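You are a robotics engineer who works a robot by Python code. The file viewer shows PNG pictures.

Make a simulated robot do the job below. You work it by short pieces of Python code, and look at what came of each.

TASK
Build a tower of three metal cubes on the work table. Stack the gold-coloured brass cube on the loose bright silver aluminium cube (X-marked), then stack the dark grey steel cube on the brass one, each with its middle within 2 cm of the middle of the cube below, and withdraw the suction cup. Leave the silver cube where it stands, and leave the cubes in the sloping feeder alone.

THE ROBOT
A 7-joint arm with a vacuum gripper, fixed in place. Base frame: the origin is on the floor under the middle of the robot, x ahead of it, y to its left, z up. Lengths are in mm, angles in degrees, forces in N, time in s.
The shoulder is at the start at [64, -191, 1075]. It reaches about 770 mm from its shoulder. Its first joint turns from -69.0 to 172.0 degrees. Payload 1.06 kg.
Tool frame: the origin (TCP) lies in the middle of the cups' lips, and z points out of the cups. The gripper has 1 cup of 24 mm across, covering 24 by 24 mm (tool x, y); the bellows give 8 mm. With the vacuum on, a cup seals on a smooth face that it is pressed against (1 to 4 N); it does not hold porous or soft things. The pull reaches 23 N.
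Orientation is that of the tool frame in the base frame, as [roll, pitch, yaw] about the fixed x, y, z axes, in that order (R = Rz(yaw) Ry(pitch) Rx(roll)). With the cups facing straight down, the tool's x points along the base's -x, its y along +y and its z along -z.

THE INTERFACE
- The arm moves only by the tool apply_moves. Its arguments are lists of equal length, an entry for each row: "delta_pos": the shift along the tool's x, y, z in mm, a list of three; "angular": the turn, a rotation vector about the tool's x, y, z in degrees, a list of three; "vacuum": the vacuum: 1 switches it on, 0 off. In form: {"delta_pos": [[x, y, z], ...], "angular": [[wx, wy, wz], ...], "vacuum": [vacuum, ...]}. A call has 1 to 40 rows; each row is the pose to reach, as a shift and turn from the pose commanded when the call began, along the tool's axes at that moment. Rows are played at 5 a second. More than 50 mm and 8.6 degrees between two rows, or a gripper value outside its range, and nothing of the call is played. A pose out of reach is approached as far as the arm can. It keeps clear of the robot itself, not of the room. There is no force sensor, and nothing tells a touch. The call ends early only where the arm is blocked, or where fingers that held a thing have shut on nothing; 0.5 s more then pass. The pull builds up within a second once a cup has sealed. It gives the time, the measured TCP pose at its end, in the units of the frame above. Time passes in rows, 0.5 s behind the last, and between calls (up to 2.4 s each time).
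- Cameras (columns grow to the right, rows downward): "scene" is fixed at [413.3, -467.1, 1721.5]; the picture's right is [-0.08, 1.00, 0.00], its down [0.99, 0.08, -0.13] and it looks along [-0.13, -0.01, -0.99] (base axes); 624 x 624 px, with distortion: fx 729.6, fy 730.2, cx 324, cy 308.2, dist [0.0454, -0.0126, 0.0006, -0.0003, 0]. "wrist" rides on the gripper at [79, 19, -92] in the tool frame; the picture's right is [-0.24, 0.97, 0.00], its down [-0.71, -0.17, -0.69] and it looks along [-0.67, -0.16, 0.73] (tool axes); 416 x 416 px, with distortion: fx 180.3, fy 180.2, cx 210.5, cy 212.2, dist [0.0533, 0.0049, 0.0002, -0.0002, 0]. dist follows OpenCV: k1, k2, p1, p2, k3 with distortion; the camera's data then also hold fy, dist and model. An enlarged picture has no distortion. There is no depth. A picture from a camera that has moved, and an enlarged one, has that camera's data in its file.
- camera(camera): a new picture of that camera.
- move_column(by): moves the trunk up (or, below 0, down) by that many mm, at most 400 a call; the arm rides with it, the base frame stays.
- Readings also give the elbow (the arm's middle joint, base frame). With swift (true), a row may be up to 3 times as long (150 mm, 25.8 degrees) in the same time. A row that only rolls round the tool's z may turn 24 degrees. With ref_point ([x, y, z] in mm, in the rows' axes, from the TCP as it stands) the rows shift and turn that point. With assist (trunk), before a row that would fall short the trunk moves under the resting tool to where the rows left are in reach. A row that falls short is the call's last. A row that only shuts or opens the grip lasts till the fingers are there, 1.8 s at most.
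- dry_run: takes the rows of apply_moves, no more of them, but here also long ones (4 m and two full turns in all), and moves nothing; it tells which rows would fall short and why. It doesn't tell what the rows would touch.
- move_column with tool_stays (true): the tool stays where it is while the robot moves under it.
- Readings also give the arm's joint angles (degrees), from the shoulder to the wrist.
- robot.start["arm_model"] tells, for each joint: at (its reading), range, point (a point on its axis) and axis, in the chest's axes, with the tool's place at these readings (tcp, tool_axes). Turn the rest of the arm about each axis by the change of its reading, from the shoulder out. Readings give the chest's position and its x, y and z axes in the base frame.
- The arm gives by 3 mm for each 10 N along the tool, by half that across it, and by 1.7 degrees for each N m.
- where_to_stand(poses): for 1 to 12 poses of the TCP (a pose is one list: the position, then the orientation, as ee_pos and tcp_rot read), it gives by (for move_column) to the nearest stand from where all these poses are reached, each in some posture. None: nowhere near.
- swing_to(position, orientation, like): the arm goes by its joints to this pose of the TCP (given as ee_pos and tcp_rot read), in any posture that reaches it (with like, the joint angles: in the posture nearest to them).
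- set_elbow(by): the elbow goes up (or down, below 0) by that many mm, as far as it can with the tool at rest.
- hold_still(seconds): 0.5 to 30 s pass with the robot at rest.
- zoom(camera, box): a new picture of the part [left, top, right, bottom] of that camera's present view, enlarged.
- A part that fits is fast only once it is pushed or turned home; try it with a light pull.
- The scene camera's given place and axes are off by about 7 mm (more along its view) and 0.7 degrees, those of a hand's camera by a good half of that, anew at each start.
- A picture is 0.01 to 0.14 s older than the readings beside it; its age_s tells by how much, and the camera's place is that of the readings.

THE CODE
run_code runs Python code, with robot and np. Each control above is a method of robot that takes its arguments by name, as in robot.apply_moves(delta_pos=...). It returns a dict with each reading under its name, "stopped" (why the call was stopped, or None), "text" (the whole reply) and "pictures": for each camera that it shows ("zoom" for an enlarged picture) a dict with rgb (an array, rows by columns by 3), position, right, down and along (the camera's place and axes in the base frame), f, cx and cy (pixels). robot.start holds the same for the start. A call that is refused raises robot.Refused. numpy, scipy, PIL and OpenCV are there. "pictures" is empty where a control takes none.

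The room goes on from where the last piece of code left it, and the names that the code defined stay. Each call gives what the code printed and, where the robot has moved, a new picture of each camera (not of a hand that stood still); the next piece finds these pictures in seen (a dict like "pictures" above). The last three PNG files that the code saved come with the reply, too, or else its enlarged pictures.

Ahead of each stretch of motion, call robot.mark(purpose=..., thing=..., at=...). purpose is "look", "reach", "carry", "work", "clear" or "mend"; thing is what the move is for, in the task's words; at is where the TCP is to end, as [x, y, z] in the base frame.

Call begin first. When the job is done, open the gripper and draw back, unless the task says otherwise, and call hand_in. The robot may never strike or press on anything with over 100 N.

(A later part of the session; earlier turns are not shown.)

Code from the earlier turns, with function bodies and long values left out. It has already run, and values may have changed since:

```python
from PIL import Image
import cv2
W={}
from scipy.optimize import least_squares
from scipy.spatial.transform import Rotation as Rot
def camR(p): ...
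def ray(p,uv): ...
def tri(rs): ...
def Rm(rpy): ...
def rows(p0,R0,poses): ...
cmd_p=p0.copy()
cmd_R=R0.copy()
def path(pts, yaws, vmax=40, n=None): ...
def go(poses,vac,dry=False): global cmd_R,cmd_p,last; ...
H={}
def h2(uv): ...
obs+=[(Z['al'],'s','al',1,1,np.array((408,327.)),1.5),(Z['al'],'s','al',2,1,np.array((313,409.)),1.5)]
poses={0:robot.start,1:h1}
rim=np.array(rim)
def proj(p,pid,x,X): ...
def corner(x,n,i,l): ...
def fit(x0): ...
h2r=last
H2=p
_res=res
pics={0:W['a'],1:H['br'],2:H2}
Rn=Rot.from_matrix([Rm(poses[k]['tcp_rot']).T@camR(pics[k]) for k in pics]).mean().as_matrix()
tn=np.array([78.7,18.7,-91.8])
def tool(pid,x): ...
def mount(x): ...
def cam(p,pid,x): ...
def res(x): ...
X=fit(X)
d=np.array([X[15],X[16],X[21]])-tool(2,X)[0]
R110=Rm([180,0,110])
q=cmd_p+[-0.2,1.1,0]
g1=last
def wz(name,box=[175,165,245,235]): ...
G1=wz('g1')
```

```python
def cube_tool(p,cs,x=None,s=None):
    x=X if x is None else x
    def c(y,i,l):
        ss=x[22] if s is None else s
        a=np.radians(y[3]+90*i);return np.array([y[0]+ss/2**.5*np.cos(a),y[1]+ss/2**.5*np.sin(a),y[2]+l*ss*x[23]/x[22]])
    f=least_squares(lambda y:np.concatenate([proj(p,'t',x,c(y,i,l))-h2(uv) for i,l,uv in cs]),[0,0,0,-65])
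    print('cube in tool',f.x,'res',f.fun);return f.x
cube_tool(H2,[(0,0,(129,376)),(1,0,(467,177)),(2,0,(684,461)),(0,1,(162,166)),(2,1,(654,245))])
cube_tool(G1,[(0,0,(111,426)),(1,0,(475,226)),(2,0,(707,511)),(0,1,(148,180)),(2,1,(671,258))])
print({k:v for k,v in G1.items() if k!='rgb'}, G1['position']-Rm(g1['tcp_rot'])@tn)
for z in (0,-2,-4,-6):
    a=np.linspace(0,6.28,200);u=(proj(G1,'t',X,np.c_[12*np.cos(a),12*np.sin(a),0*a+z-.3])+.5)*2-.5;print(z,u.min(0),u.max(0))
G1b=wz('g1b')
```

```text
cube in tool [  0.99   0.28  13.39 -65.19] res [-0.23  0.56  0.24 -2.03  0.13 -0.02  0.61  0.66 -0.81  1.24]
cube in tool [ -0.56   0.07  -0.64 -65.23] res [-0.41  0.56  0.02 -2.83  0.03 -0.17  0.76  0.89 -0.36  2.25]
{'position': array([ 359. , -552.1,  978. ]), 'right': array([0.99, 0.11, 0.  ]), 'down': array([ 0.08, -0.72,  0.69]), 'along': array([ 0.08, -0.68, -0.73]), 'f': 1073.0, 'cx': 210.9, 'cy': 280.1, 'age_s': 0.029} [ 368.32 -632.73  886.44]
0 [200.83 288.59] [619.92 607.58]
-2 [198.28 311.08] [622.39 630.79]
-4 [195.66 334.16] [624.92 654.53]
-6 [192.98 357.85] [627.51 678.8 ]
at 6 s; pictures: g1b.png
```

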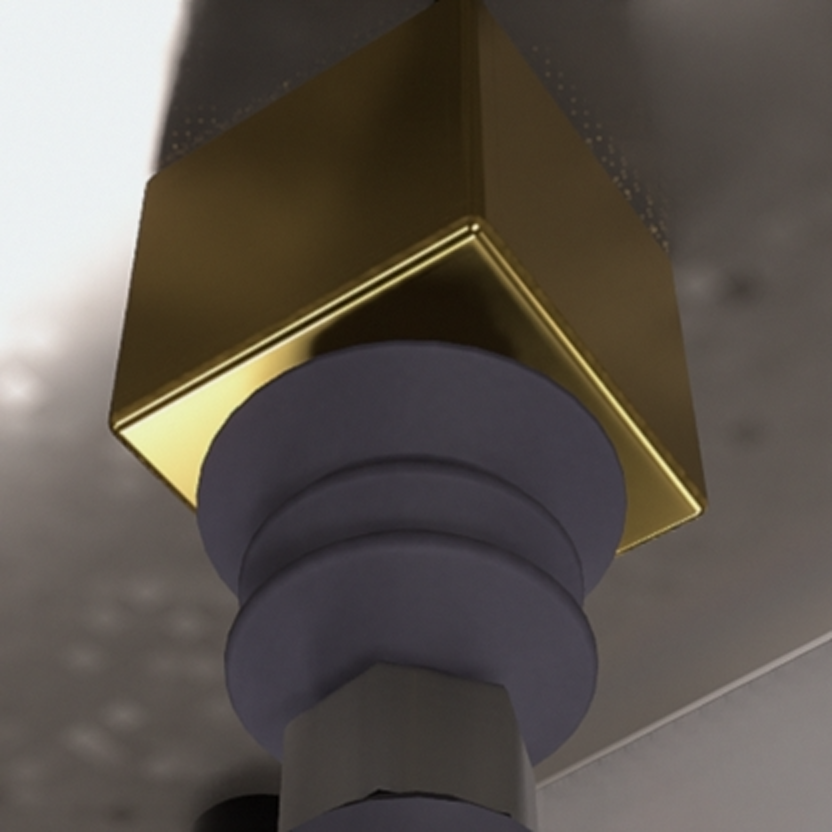

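```python
poses[3]=g1;pics[3]=G1
for n,i,l,uv in [('br',0,0,(111,426)),('br',1,0,(475,224)),('br',2,0,(707,511)),('br',0,1,(148,180)),('br',2,1,(671,258))]:
    obs.append((G1,3,n,i,l,h2(uv),2.0))
RC,ZC=12,-0.3
def res(x):
    r=[]
    for p,pid,n,i,l,uv,sg in obs: r+=list((proj(p,pid,x,corner(x,n,i,l))-uv)/sg)
    p=H['cup'];o,R=mount(x)
    d=(R@np.c_[(rim-[p['cx'],p['cy']])/p['f'],np.ones(len(rim))].T).T
    Q=o+d*((ZC-o[2])/d[:,2])[:,None];r+=list((np.hypot(Q[:,0],Q[:,1])-RC)/0.1)
    r+=list(x[0:3]/[4,4,8])+list(x[3:6]/.45)+list(x[6:9]/[2.5,2.5,5])+list(x[9:12]/.27)+[(x[23]-x[22])/.3]
    for j in poses:
        r+=list(x[24+6*j:30+6*j]/[.5,.5,.5,.07,.07,.07])
        t,Rt=tool(j,x);r+=list((t+Rt@tn-pics[j]['position'])/.5)+list(Rot.from_matrix((Rt@Rn).T@camR(pics[j])).as_rotvec(degrees=True)/.07)
    return np.array(r)
X0=np.r_[X,np.zeros(6)];F={}
for RC,ZC in [(12,-.3),(12.5,-.3),(12,-4),(12.25,-2)]:
    f=least_squares(res,X0);F[RC,ZC]=f.x;t,Rt=tool(3,f.x)
    print(RC,ZC,round(2*f.cost,1),f.x[:12],f.x[12:24],'cube in tool',Rt.T@(f.x[[15,16,21]]-t))
```

```text
12 -0.3 95.2 [-2.42  4.21 -5.5  -0.12 -0.24 -0.18  1.44  1.74 -0.88 -0.05 -0.21  0.44] [ 294.32 -539.8     1.39  368.1  -633.28   -4.9   489.69 -523.6   -14.6   885.87   24.66   24.86] cube in tool [-1.06 -0.1   0.03]
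12.5 -0.3 92.4 [-1.28  3.76 -8.49 -0.04 -0.12 -0.6   0.68  1.9  -5.87 -0.08  0.16  0.17] [ 293.38 -537.19    1.86  367.76 -629.95   -4.47  488.42 -519.62  -14.21  889.84   24.63   24.83] cube in tool [ 2.22  0.73 -3.9 ]
12 -4 98.7 [-2.35  4.02 -9.06 -0.11 -0.24 -0.17  1.44  4.27 -3.55 -0.06 -0.22  0.45] [ 294.33 -539.81    1.39  368.1  -633.27   -4.9   489.68 -523.62  -14.61  889.57   24.66   24.86] cube in tool [-1.06 -0.1  -3.66]
12.25 -2 93.7 [-1.82  3.9  -8.64 -0.07 -0.18 -0.39  1.07  2.98 -4.6  -0.07 -0.03  0.31] [ 293.86 -538.5     1.62  367.94 -631.61   -4.69  489.06 -521.61  -14.41  889.55   24.65   24.84] cube in tool [ 0.58  0.32 -3.63]
at 6 s; pictures: none, as the robot has not moved
```

```python
RC,ZC=12.25,-2;X=F[RC,ZC]
def bez(ps,n=60):
    ps=np.array(ps,float);out=[]
    for t in np.linspace(0,1,n):
        q=ps
        while len(q)>1:q=(1-t)*q[:-1]+t*q[1:]
        out.append(q[0])
    return out
a=cmd_p.copy();b=np.array([294,-538.8,931])
pts=bez([a,a+[0,0,45],a+[0,0,80],b+[0,0,35],b])
P=path(pts,[110,116.3],n=11)
for p,_ in P: print(p)
if 'every row' in go(P,1,dry=True):
    robot.mark(purpose='carry',thing='brass cube',at=[294,-538.5,913])
    go(P,1);c1=last
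    C1=wz('c1',[160,125,260,225])
```

```text
[ 367.9  -631.99  886.55]
[ 367.72 -631.77  897.64]
[ 366.15 -629.79  914.  ]
[ 360.19 -622.28  931.92]
[ 348.73 -607.82  945.11]
[ 334.67 -590.1   951.74]
[ 320.53 -572.25  953.14]
[ 307.94 -556.38  950.26]
[ 298.58 -544.57  943.57]
[ 294.4  -539.31  934.98]
[ 294.  -538.8  931. ]
every row is in reach
clock: 8.8
ee_pos: [292.9, -538.2, 931.2]
tcp_rot: [179.8, 0.2, 116.3]
joint angles: [67.2, 111.3, -52.2, 88.3, -72.9, 79.6, -135.0]
elbow: [17.6, -482.9, 1151.7]
joints allow a turn about the tool's z of: [350.0, -30.0]
trunk travel left (down, up): [-370.0, 123.0]
chest position: [45.6, -0.5, 1083.7]
chest axes: [[0.8823, 0.0, -0.4706], [0.0, 1.0, 0.0001], [0.4706, -0.0001, 0.8823]] None
at 9 s; pictures: scene, wrist, c1.png
```

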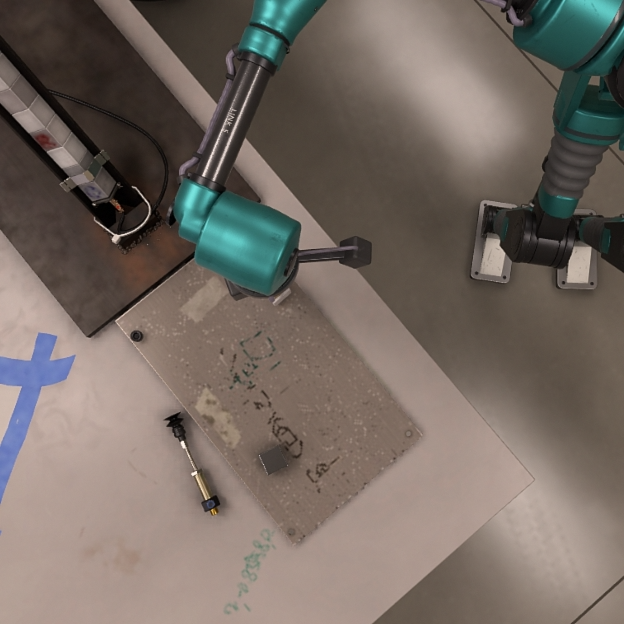

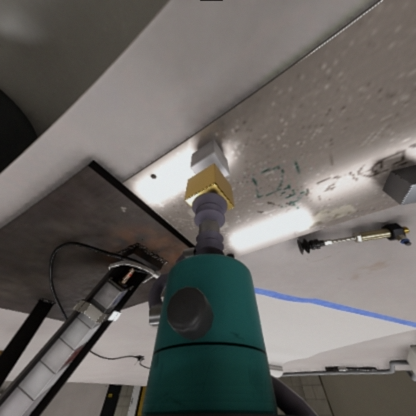

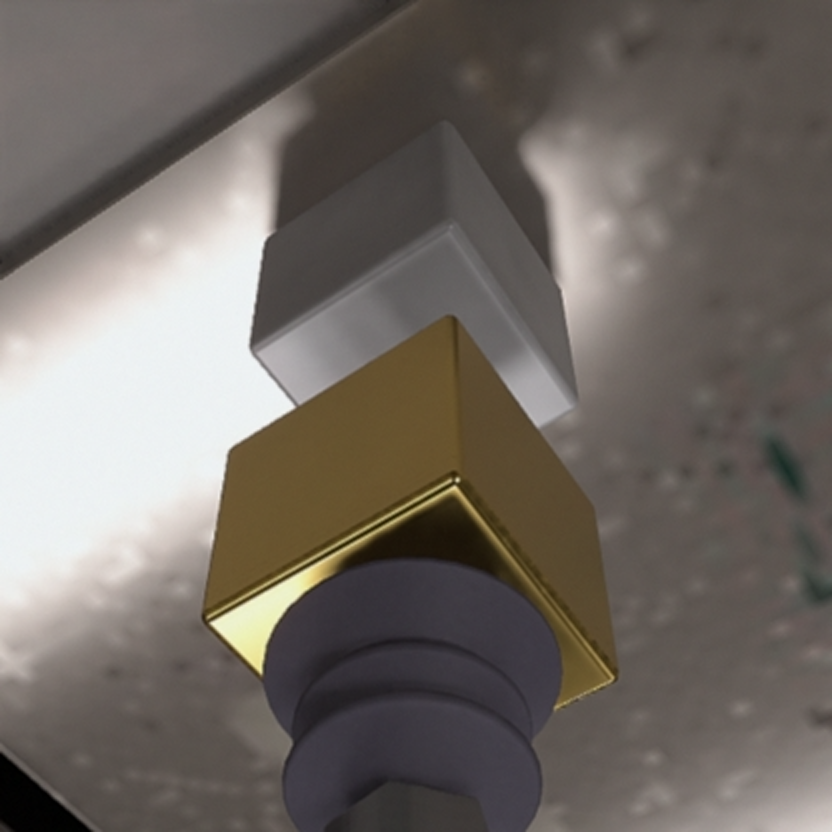

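```python
al_c=[(0,0,(251,349)),(1,0,(451,224)),(2,0,(578,404)),(0,1,(266,238)),(1,1,(446,120)),(2,1,(561,292))]
poses[4]=c1;pics[4]=C1
for i,l,uv in al_c: obs.append((C1,4,'al',i,l,h2(uv),1.5))
X=fit(np.r_[X,np.zeros(6)])
yb=cube_tool(C1,[(0,0,(204,618)),(1,0,(455,478)),(2,0,(618,679)),(0,1,(230,450)),(1,1,(452,314)),(2,1,(594,506))])
ya=cube_tool(C1,al_c)
t,Rt=tool(4,X);print('tcp',t,'brass top',t+Rt@yb[:3],'brass bottom',t+Rt@(yb[:3]+[0,0,25]),'al',X[[12,13,21]],t+Rt@ya[:3])
ST=wz('st',[346,150,416,220])
```

```text
cost 102.36935630488986 213
scene [-1.78  3.88 -8.69 -0.07 -0.19 -0.39] wrist [ 1.06  2.98 -4.61 -0.07 -0.03  0.3 ] [0.16 0.19 0.33 0.09 0.07 0.1 ]
cubes [ 293.82 -538.51    1.56  367.91 -631.63   -4.68  489.04 -521.62  -14.4   889.54   24.64   24.86]
sd [0.23 0.29 0.23 0.22 0.44 0.23 0.51 0.53 0.36 0.51 0.08 0.16]
[-0.29 -0.33  0.15  0.    0.04 -0.05  0.3  -0.54 -0.64  0.   -0.05  0.02  0.08 -0.23 -0.15 -0.02  0.01  0.03 -0.89 -0.87  0.42  0.11  0.08  0.08
  0.17 -0.24  0.5   0.09  0.06 -0.01]
[-0.4   0.29 -0.21  0.48 -0.85  2.51  0.48  0.94  0.2  -0.38 -0.13  0.27  0.71 -1.31  0.06 -0.29 -0.84  0.91 -0.16 -1.24 -0.98 -0.46  0.61  0.5
  0.23 -0.18 -0.42  0.43  0.52 -0.01  0.46  0.76 -0.99  1.02 -1.22 -0.7   0.42  0.27  1.52  1.61  0.62 -0.75 -1.05  0.36  0.3  -0.32 -0.13 -0.31
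  0.01 -0.72  1.33 -1.24 -0.94 -0.98 -0.05 -0.6   0.42 -0.77  0.33 -0.4  -0.49 -0.62  0.63 -0.48 -0.14 -0.07  0.26 -0.92  0.45 -0.38  0.12 -0.25
  0.32 -0.31 -0.04  0.17  0.16  1.06  0.19  1.27  0.66 -0.63 -1.29  0.57  0.57 -0.71 -0.44  0.32  0.2  -1.05  0.28  0.26  0.14 -0.09 -0.19  0.41
 -0.06  0.31 -0.2  -0.66 -0.53 -0.33  0.25  0.39 -0.86  0.88  0.03  0.39 -0.06 -0.9   0.14  0.09  0.36  0.79 -0.09 -0.21 -0.06 -0.04  0.6  -0.06
 -0.32 -0.19 -0.28 -0.02 -0.    0.03  0.06  0.07  0.04  0.24  0.13  0.26  0.12 -0.02 -0.12 -0.15 -0.39 -0.22  0.06  0.45]
cube in tool [  0.51   0.37  -2.43 -65.4 ] res [-0.12  1.04  1.11 -0.91 -0.08 -0.23  0.26  0.05 -0.51 -0.14 -0.9   0.3 ]
cube in tool [ -0.38   0.4   42.32 -65.02] res [-0.19  0.01 -0.14 -1.31 -0.33  0.49  0.7   0.79  0.22 -0.13 -0.2   0.38]
tcp [ 293.07 -538.44  931.7 ] brass top [ 293.17 -537.82  934.13] brass bottom [ 293.26 -537.82  909.13] al [ 293.82 -538.51  889.54] [ 293.76 -538.6   889.38]
at 9 s; pictures: st.png
```

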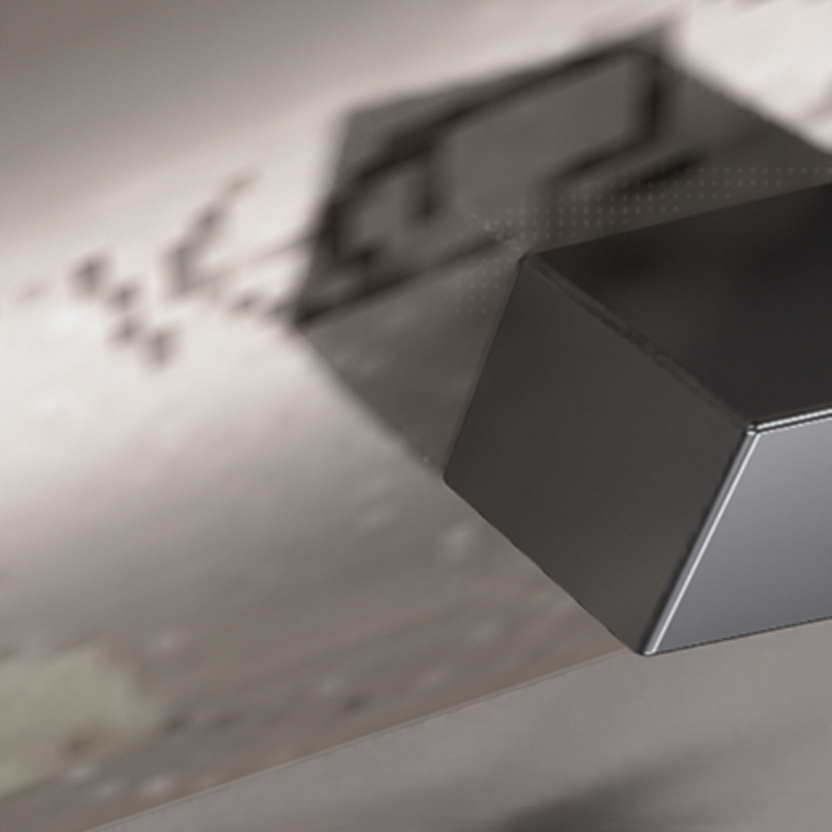

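```python
q=cmd_p+[0.5,-0.7,0];Rq=cmd_R
robot.mark(purpose='carry',thing='brass cube',at=[293.8,-538.8,911])
go([(q+[0,0,-z],Rq) for z in (5,12,17,19.5,20.8)],1);c2=last
C2=wz('c2',[160,125,260,225])
```

```text
clock: 10.0
ee_pos: [294.9, -539.4, 912.3]
tcp_rot: [180.0, 0.0, 116.0]
joint angles: [66.6, 110.2, -54.3, 88.2, -73.5, 76.9, -134.7]
elbow: [22.9, -481.7, 1148.9]
joints allow a turn about the tool's z of: [350.0, -30.0]
trunk travel left (down, up): [-370.0, 123.0]
chest position: [45.4, -0.2, 1083.7]
chest axes: [[0.8824, -0.0001, -0.4704], [0.0, 1.0, -0.0002], [0.4704, 0.0002, 0.8824]] None
at 10 s; pictures: scene, wrist, c2.png
```

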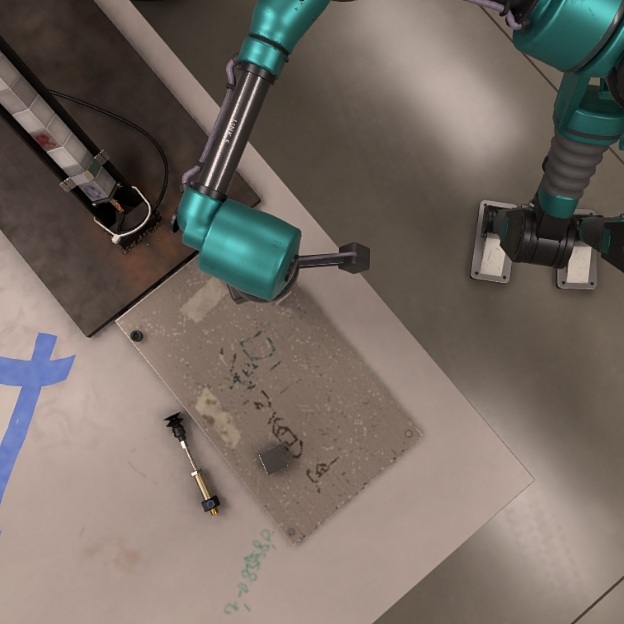

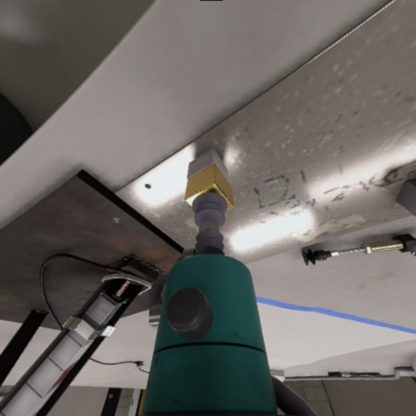

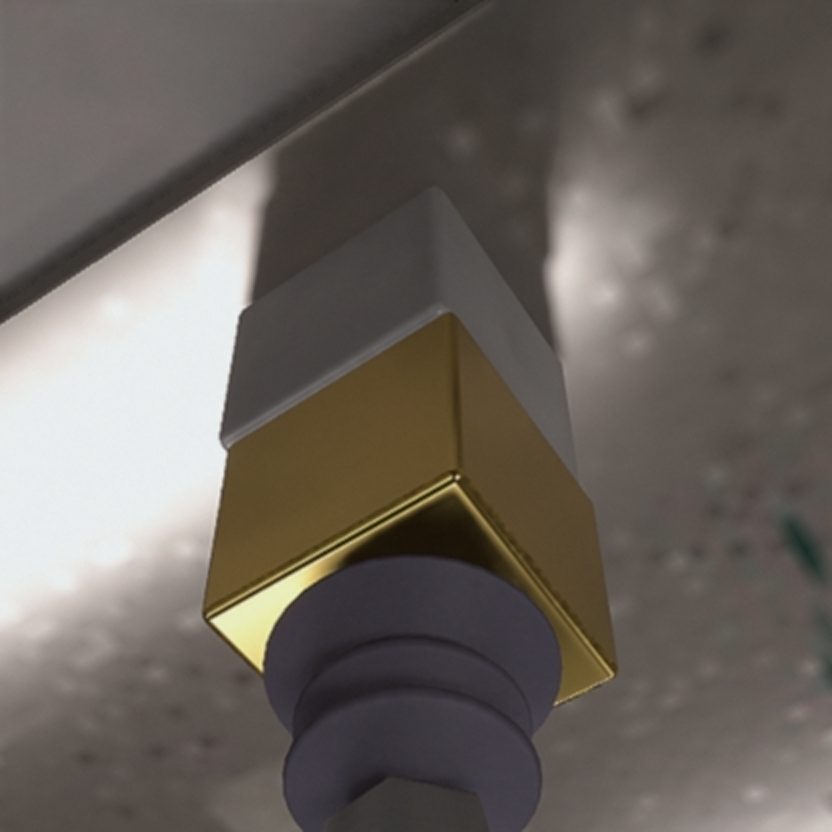

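```python
for i,l,uv in [(0,0,(750,428)),(3,0,(645,656)),(0,1,(522,256)),(3,1,(444,478))]: obs.append((ST,4,'st',i,l,h2(uv),2.5))
X=least_squares(res,X).x;print(X[12:24])
a=cmd_p.copy();b=np.array([X[18],X[19],903.])
up=a+[0,0,22]
P=path([a]+bez([up,up+[0,0,25],b+[-60,0,60],b+[0,0,45],b]),[116.3,100.3],n=13)
if 'every row' in go(P,0,dry=True):
    robot.mark(purpose='clear',thing='brass cube',at=a.tolist())
    go([(a,cmd_R)],0)
    robot.mark(purpose='reach',thing='steel cube',at=[float(X[18]),float(X[19]),888])
    go(P,0);s1=last
    S1=wz('s1',[170,150,250,230])
```

```text
[ 293.77 -538.47    1.59  367.88 -631.53   -4.65  488.94 -521.51  -14.26  889.71   24.63   24.87]
every row is in reach
clock: 11.1
ee_pos: [295.0, -539.5, 910.5]
tcp_rot: [179.9, 0.1, 116.0]
joint angles: [66.6, 110.2, -54.5, 88.2, -73.5, 76.6, -134.7]
elbow: [24.8, -482.9, 1146.8]
joints allow a turn about the tool's z of: [350.0, -30.0]
trunk travel left (down, up): [-370.0, 123.0]
chest position: [45.5, -0.2, 1083.7]
chest axes: [[0.8824, -0.0001, -0.4706], [0.0, 1.0, -0.0002], [0.4706, 0.0002, 0.8824]] None
clock: 14.1
ee_pos: [489.6, -523.2, 902.6]
tcp_rot: [179.9, 0.0, 100.1]
joint angles: [94.1, 59.9, -34.9, 46.4, -123.0, 104.7, -123.9]
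elbow: [225.2, -442.9, 1030.4]
joints allow a turn about the tool's z of: [300.0, -50.0]
trunk travel left (down, up): [-370.0, 123.0]
chest position: [45.6, -0.4, 1083.8]
chest axes: [[0.8824, 0.0, -0.4705], [0.0, 1.0, 0.0], [0.4705, 0.0, 0.8824]] None
at 14 s; pictures: scene, wrist, s1.png
```

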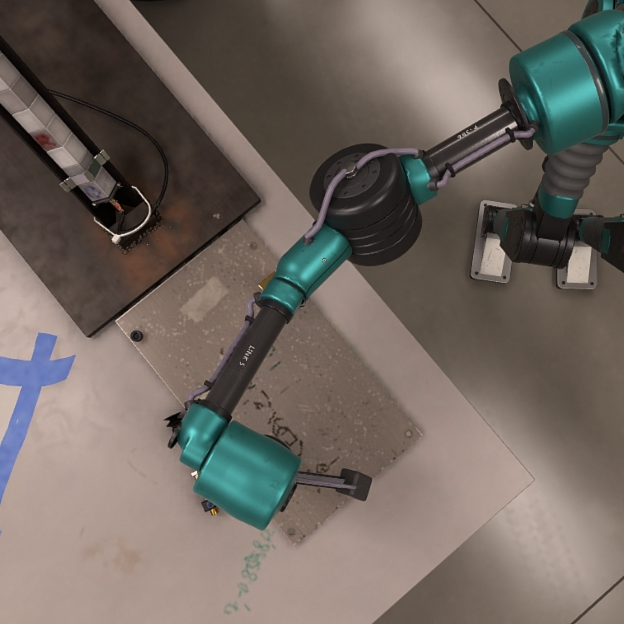

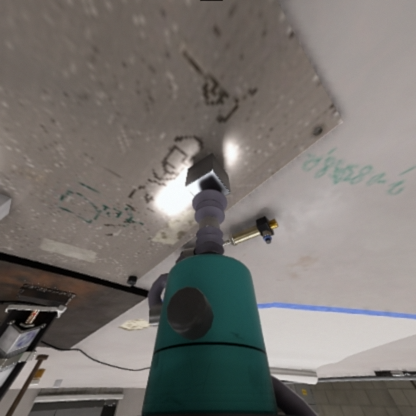

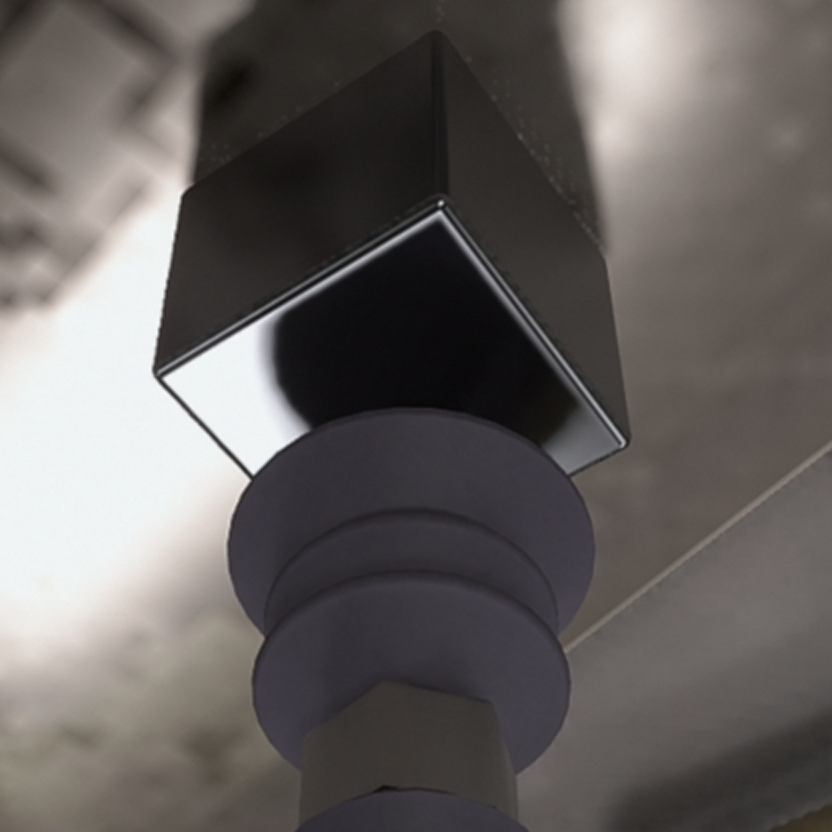

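```python
ys=cube_tool(S1,[(0,0,(155,374)),(1,0,(441,201)),(2,0,(630,445)),(0,1,(183,193)),(1,1,(437,29)),(2,1,(605,260))])
d=cmd_R@(ys[:3]-[0.3,0.3,0]);print(d)
assert np.hypot(*d[:2])<4 and -17<d[2]<-10
q=cmd_p+[d[0],d[1],0];Rq=cmd_R;g=-d[2]
robot.mark(purpose='reach',thing='steel cube',at=[float(X[18]),float(X[19]),886])
go([(q+[0,0,-z],Rq) for z in (5,g-1.5,g+2,g+4)],[0,0,1,1]);g2=last
G2=wz('g2')
```

```text
cube in tool [  1.29  -0.81  13.03 -65.68] res [-0.69  0.13  0.06 -1.27 -0.13 -0.18  0.77  0.74  0.26 -0.01 -0.2   0.9 ]
[ -1.27   0.78 -13.03]
clock: 15.0
ee_pos: [486.5, -521.2, 888.3]
tcp_rot: [179.8, 0.1, 100.1]
joint angles: [91.5, 60.2, -34.7, 47.1, -121.8, 102.8, -123.4]
elbow: [222.1, -445.7, 1021.0]
joints allow a turn about the tool's z of: [300.0, -50.0]
trunk travel left (down, up): [-370.0, 123.0]
chest position: [45.3, -0.2, 1083.9]
chest axes: [[0.8826, -0.0001, -0.4701], [0.0, 1.0, -0.0002], [0.4701, 0.0002, 0.8826]] None
at 15 s; pictures: scene, wrist, g2.png
```

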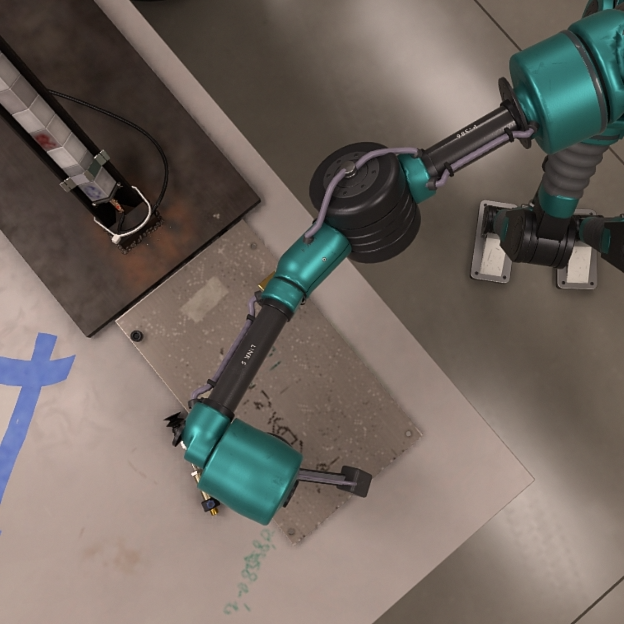

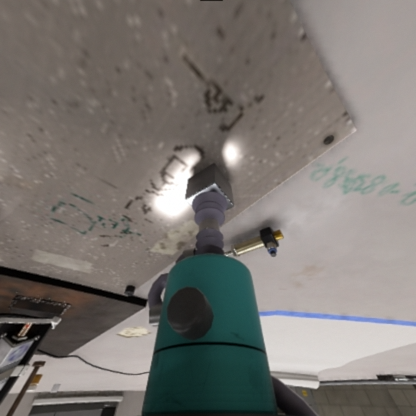

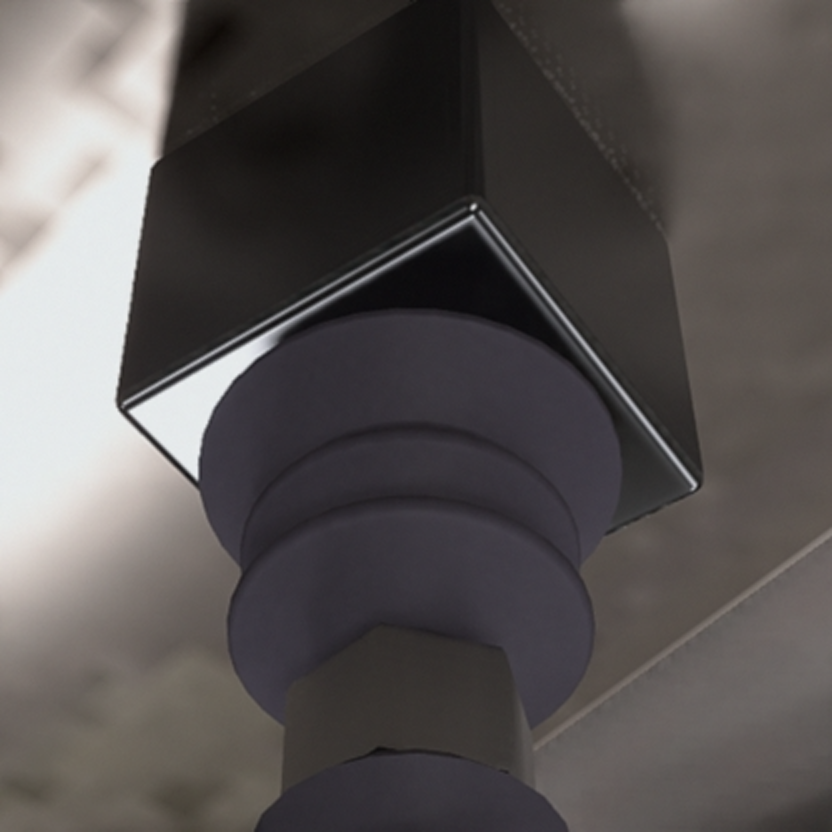

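```python
a=cmd_p.copy();b=np.array([294,-539.3,956])
P=path(bez([a,a+[0,0,55],a+[0,0,105],b+[0,0,45],b]),[100.3,116.3],n=14)
for p,_ in P: print(p)
if 'every row' in go(P,1,dry=True):
    robot.mark(purpose='carry',thing='steel cube',at=[294,-539,937])
    go(P,1);c3=last
    C3=wz('c3',[160,125,260,225])
```

```text
[ 487.66 -520.73  889.77]
[ 487.45 -520.75  900.42]
[ 485.58 -520.93  916.65]
[ 478.3  -521.63  936.15]
[ 462.33 -523.16  954.26]
[ 439.46 -525.35  967.58]
[ 413.2  -527.87  976.13]
[ 385.96 -530.48  980.77]
[ 359.5  -533.02  982.04]
[ 335.34 -535.34  980.34]
[ 315.06 -537.28  975.71]
[ 300.66 -538.66  968.26]
[ 294.6  -539.24  959.74]
[ 294.  -539.3  956. ]
every row is in reach
clock: 18.1
ee_pos: [293.1, -539.7, 955.9]
tcp_rot: [-179.9, 0.1, 116.0]
joint angles: [78.6, 108.2, -52.9, 86.8, -78.6, 89.7, -133.5]
elbow: [20.9, -484.6, 1131.6]
joints allow a turn about the tool's z of: [310.0, -30.0]
trunk travel left (down, up): [-370.0, 123.0]
chest position: [45.7, -0.5, 1083.7]
chest axes: [[0.8823, 0.0, -0.4706], [0.0, 1.0, 0.0001], [0.4706, -0.0001, 0.8823]] None
at 18 s; pictures: scene, wrist, c3.png
```

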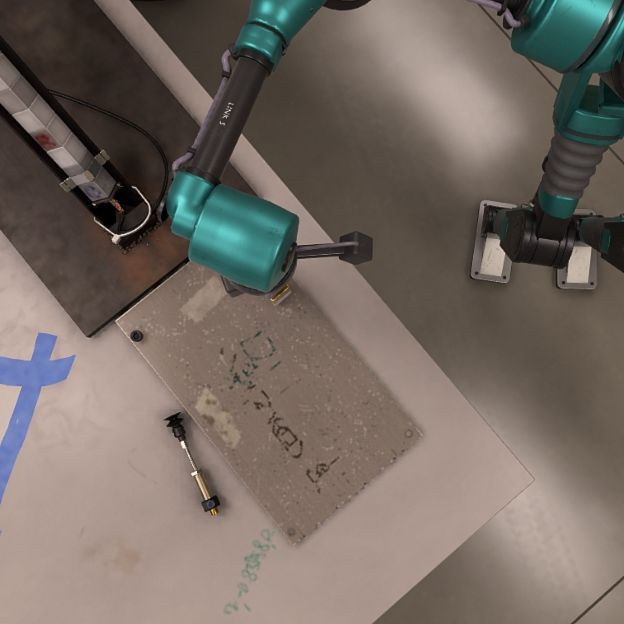

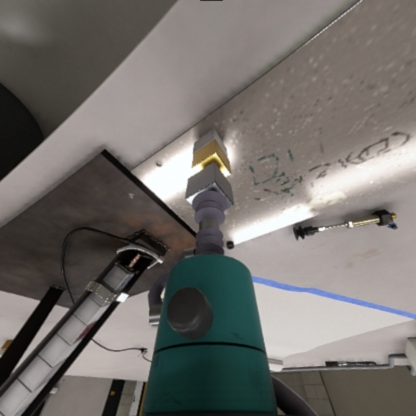

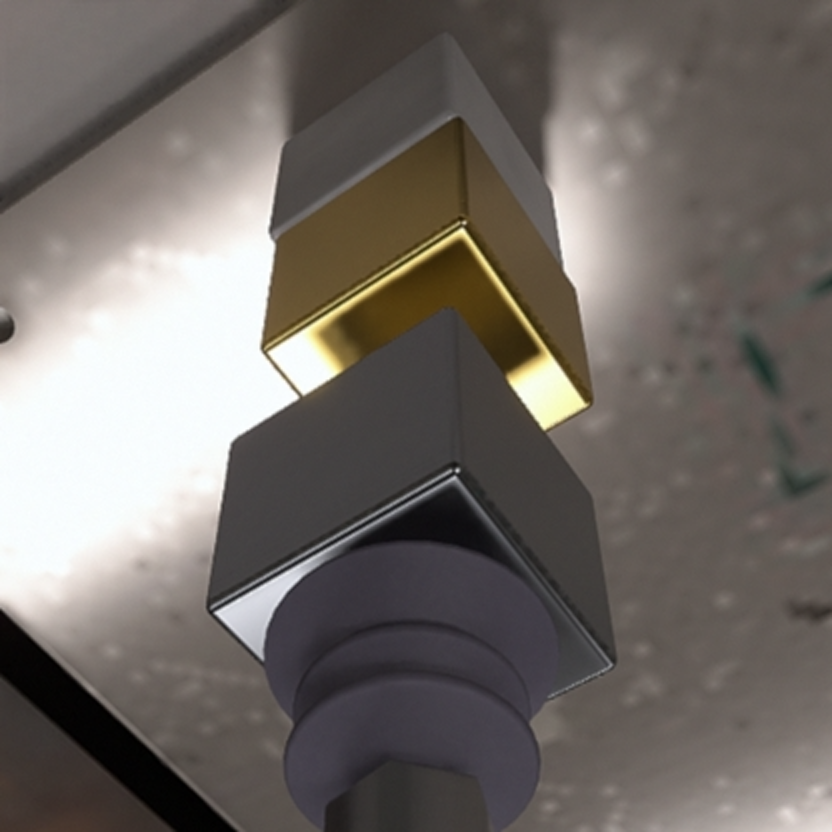

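```python
ys=cube_tool(C3,[(0,0,(208,609)),(1,0,(455,468)),(2,0,(616,666)),(0,1,(232,441)),(1,1,(450,305)),(2,1,(592,496))])
yb=cube_tool(C3,[(0,0,(263,348)),(1,0,(463,221)),(2,0,(593,403)),(0,1,(277,238)),(1,1,(459,116)),(2,1,(576,290))])
d=cmd_R@(yb[:3]-ys[:3]);print(d);g=-d[2]-25.2
assert np.hypot(*d[:2])<4 and 14<g<22
q=cmd_p+[d[0]-1.3,d[1],0];Rq=cmd_R
robot.mark(purpose='carry',thing='steel cube',at=(q+[0,0,-g-1]).tolist())
go([(q+[0,0,-z],Rq) for z in (5,11,g-2.5,g-0.2,g+1.0)],1);c4=last
C4=wz('c4',[160,125,260,225])
```

```text
cube in tool [  0.31   0.36  -0.69 -65.75] res [-0.7   0.14  0.42 -1.41  0.14 -0.08  0.46  0.7   0.03  0.46 -0.38  0.5 ]
cube in tool [  0.26   1.97  40.79 -65.51] res [-0.3   0.6   0.65 -1.23 -0.1   0.25  0.64  0.35 -0.18  0.05 -0.79  0.12]
[  1.47   0.66 -41.49]
clock: 19.3
ee_pos: [295.0, -538.4, 939.8]
tcp_rot: [-179.9, 0.2, 115.9]
joint angles: [78.2, 108.1, -55.4, 87.5, -78.4, 86.7, -133.2]
elbow: [18.3, -482.8, 1133.5]
joints allow a turn about the tool's z of: [310.0, -40.0]
trunk travel left (down, up): [-370.0, 123.0]
chest position: [45.5, -0.2, 1083.8]
chest axes: [[0.8824, -0.0001, -0.4704], [0.0, 1.0, -0.0002], [0.4704, 0.0001, 0.8824]] None
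at 19 s; pictures: scene, wrist, c4.png
```

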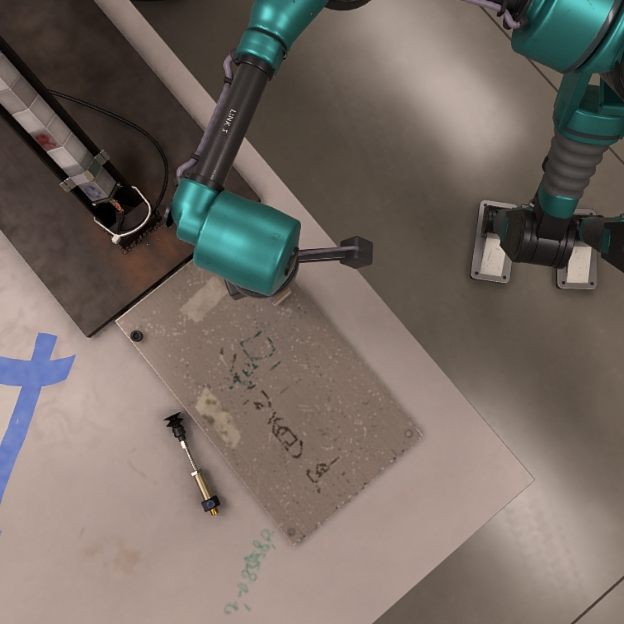

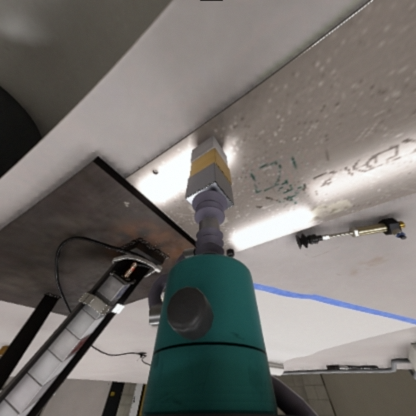

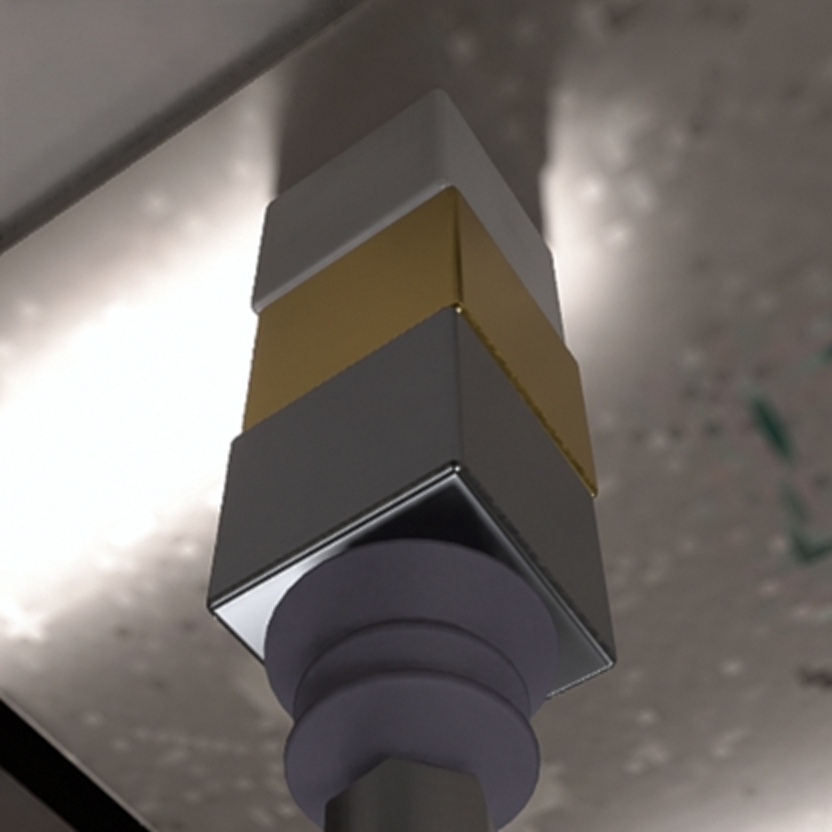

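```python
a=cmd_p.copy();b=a+[-15,35,115]
P=path(bez([a,a+[0,0,40],a+[0,0,80],b]),[116.3,116.3],n=7)
if 'every row' in go(P,0,dry=True):
    robot.mark(purpose='clear',thing='steel cube',at=b.tolist())
    go([(a,cmd_R)],0)
    go(P,0);e1=last
    E1=wz('e1',[175,120,245,190])
    p=robot.zoom(camera='scene',box=[223,238,327,342])['pictures']['zoom'];Image.fromarray(p['rgb']).save('e2.png')
```

```text
every row is in reach
clock: 20.1
ee_pos: [292.4, -538.4, 940.0]
tcp_rot: [180.0, 0.2, 115.9]
joint angles: [78.2, 108.2, -55.7, 87.6, -78.4, 86.4, -133.2]
elbow: [18.3, -482.8, 1133.5]
joints allow a turn about the tool's z of: [310.0, -40.0]
trunk travel left (down, up): [-370.0, 123.0]
chest position: [45.5, -0.3, 1083.7]
chest axes: [[0.8824, -0.0001, -0.4705], [0.0, 1.0, -0.0001], [0.4705, 0.0001, 0.8824]] None
clock: 22.0
ee_pos: [278.9, -503.4, 1052.1]
tcp_rot: [-179.9, 0.2, 115.9]
joint angles: [69.6, 115.0, -33.1, 90.3, -71.3, 100.6, -129.3]
elbow: [6.2, -470.6, 1174.8]
joints allow a turn about the tool's z of: [320.0, -40.0]
trunk travel left (down, up): [-370.0, 123.0]
chest position: [45.6, -0.4, 1084.0]
chest axes: [[0.8825, 0.0, -0.4703], [0.0, 1.0, 0.0], [0.4703, 0.0, 0.8825]] None
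at 22 s; pictures: scene, wrist, e1.png, e2.png
```

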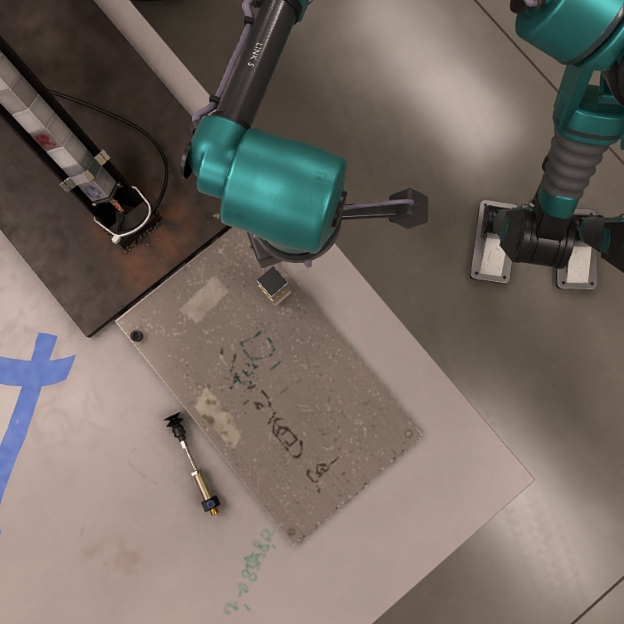

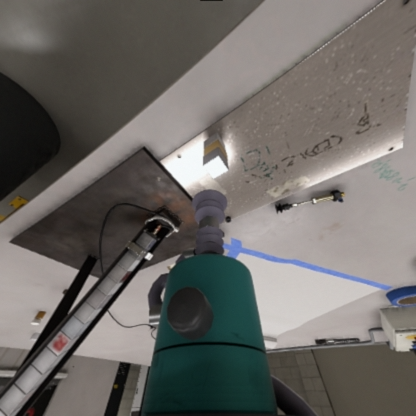

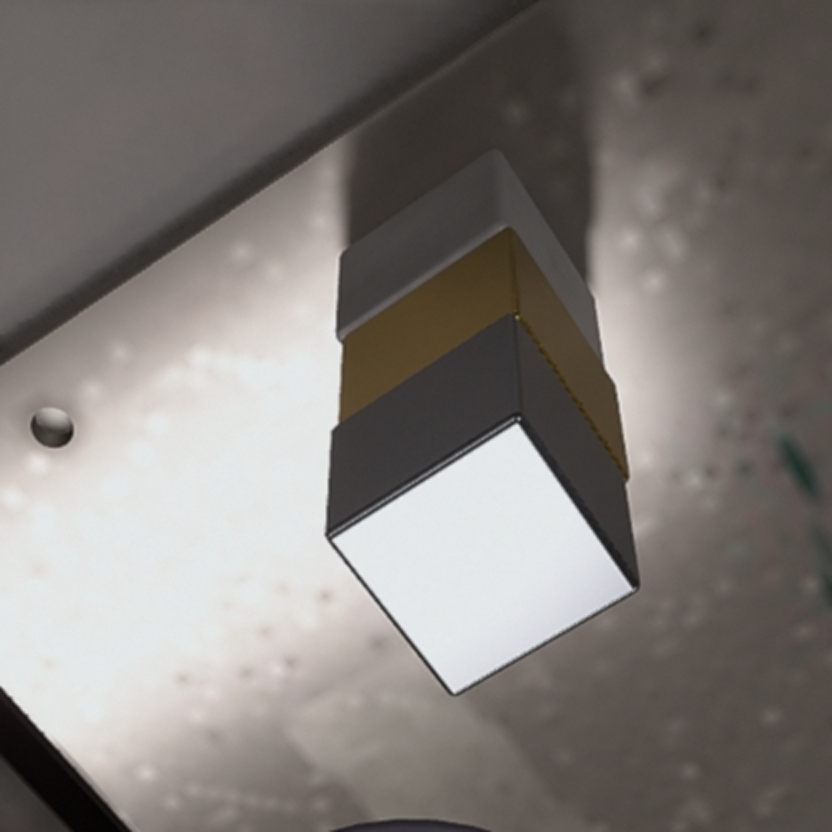

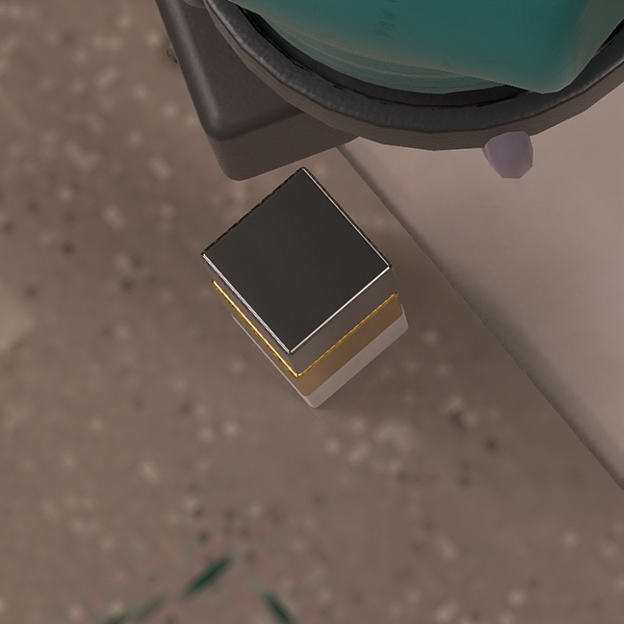

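Request:
hand_in()

```text
Handed in.
```

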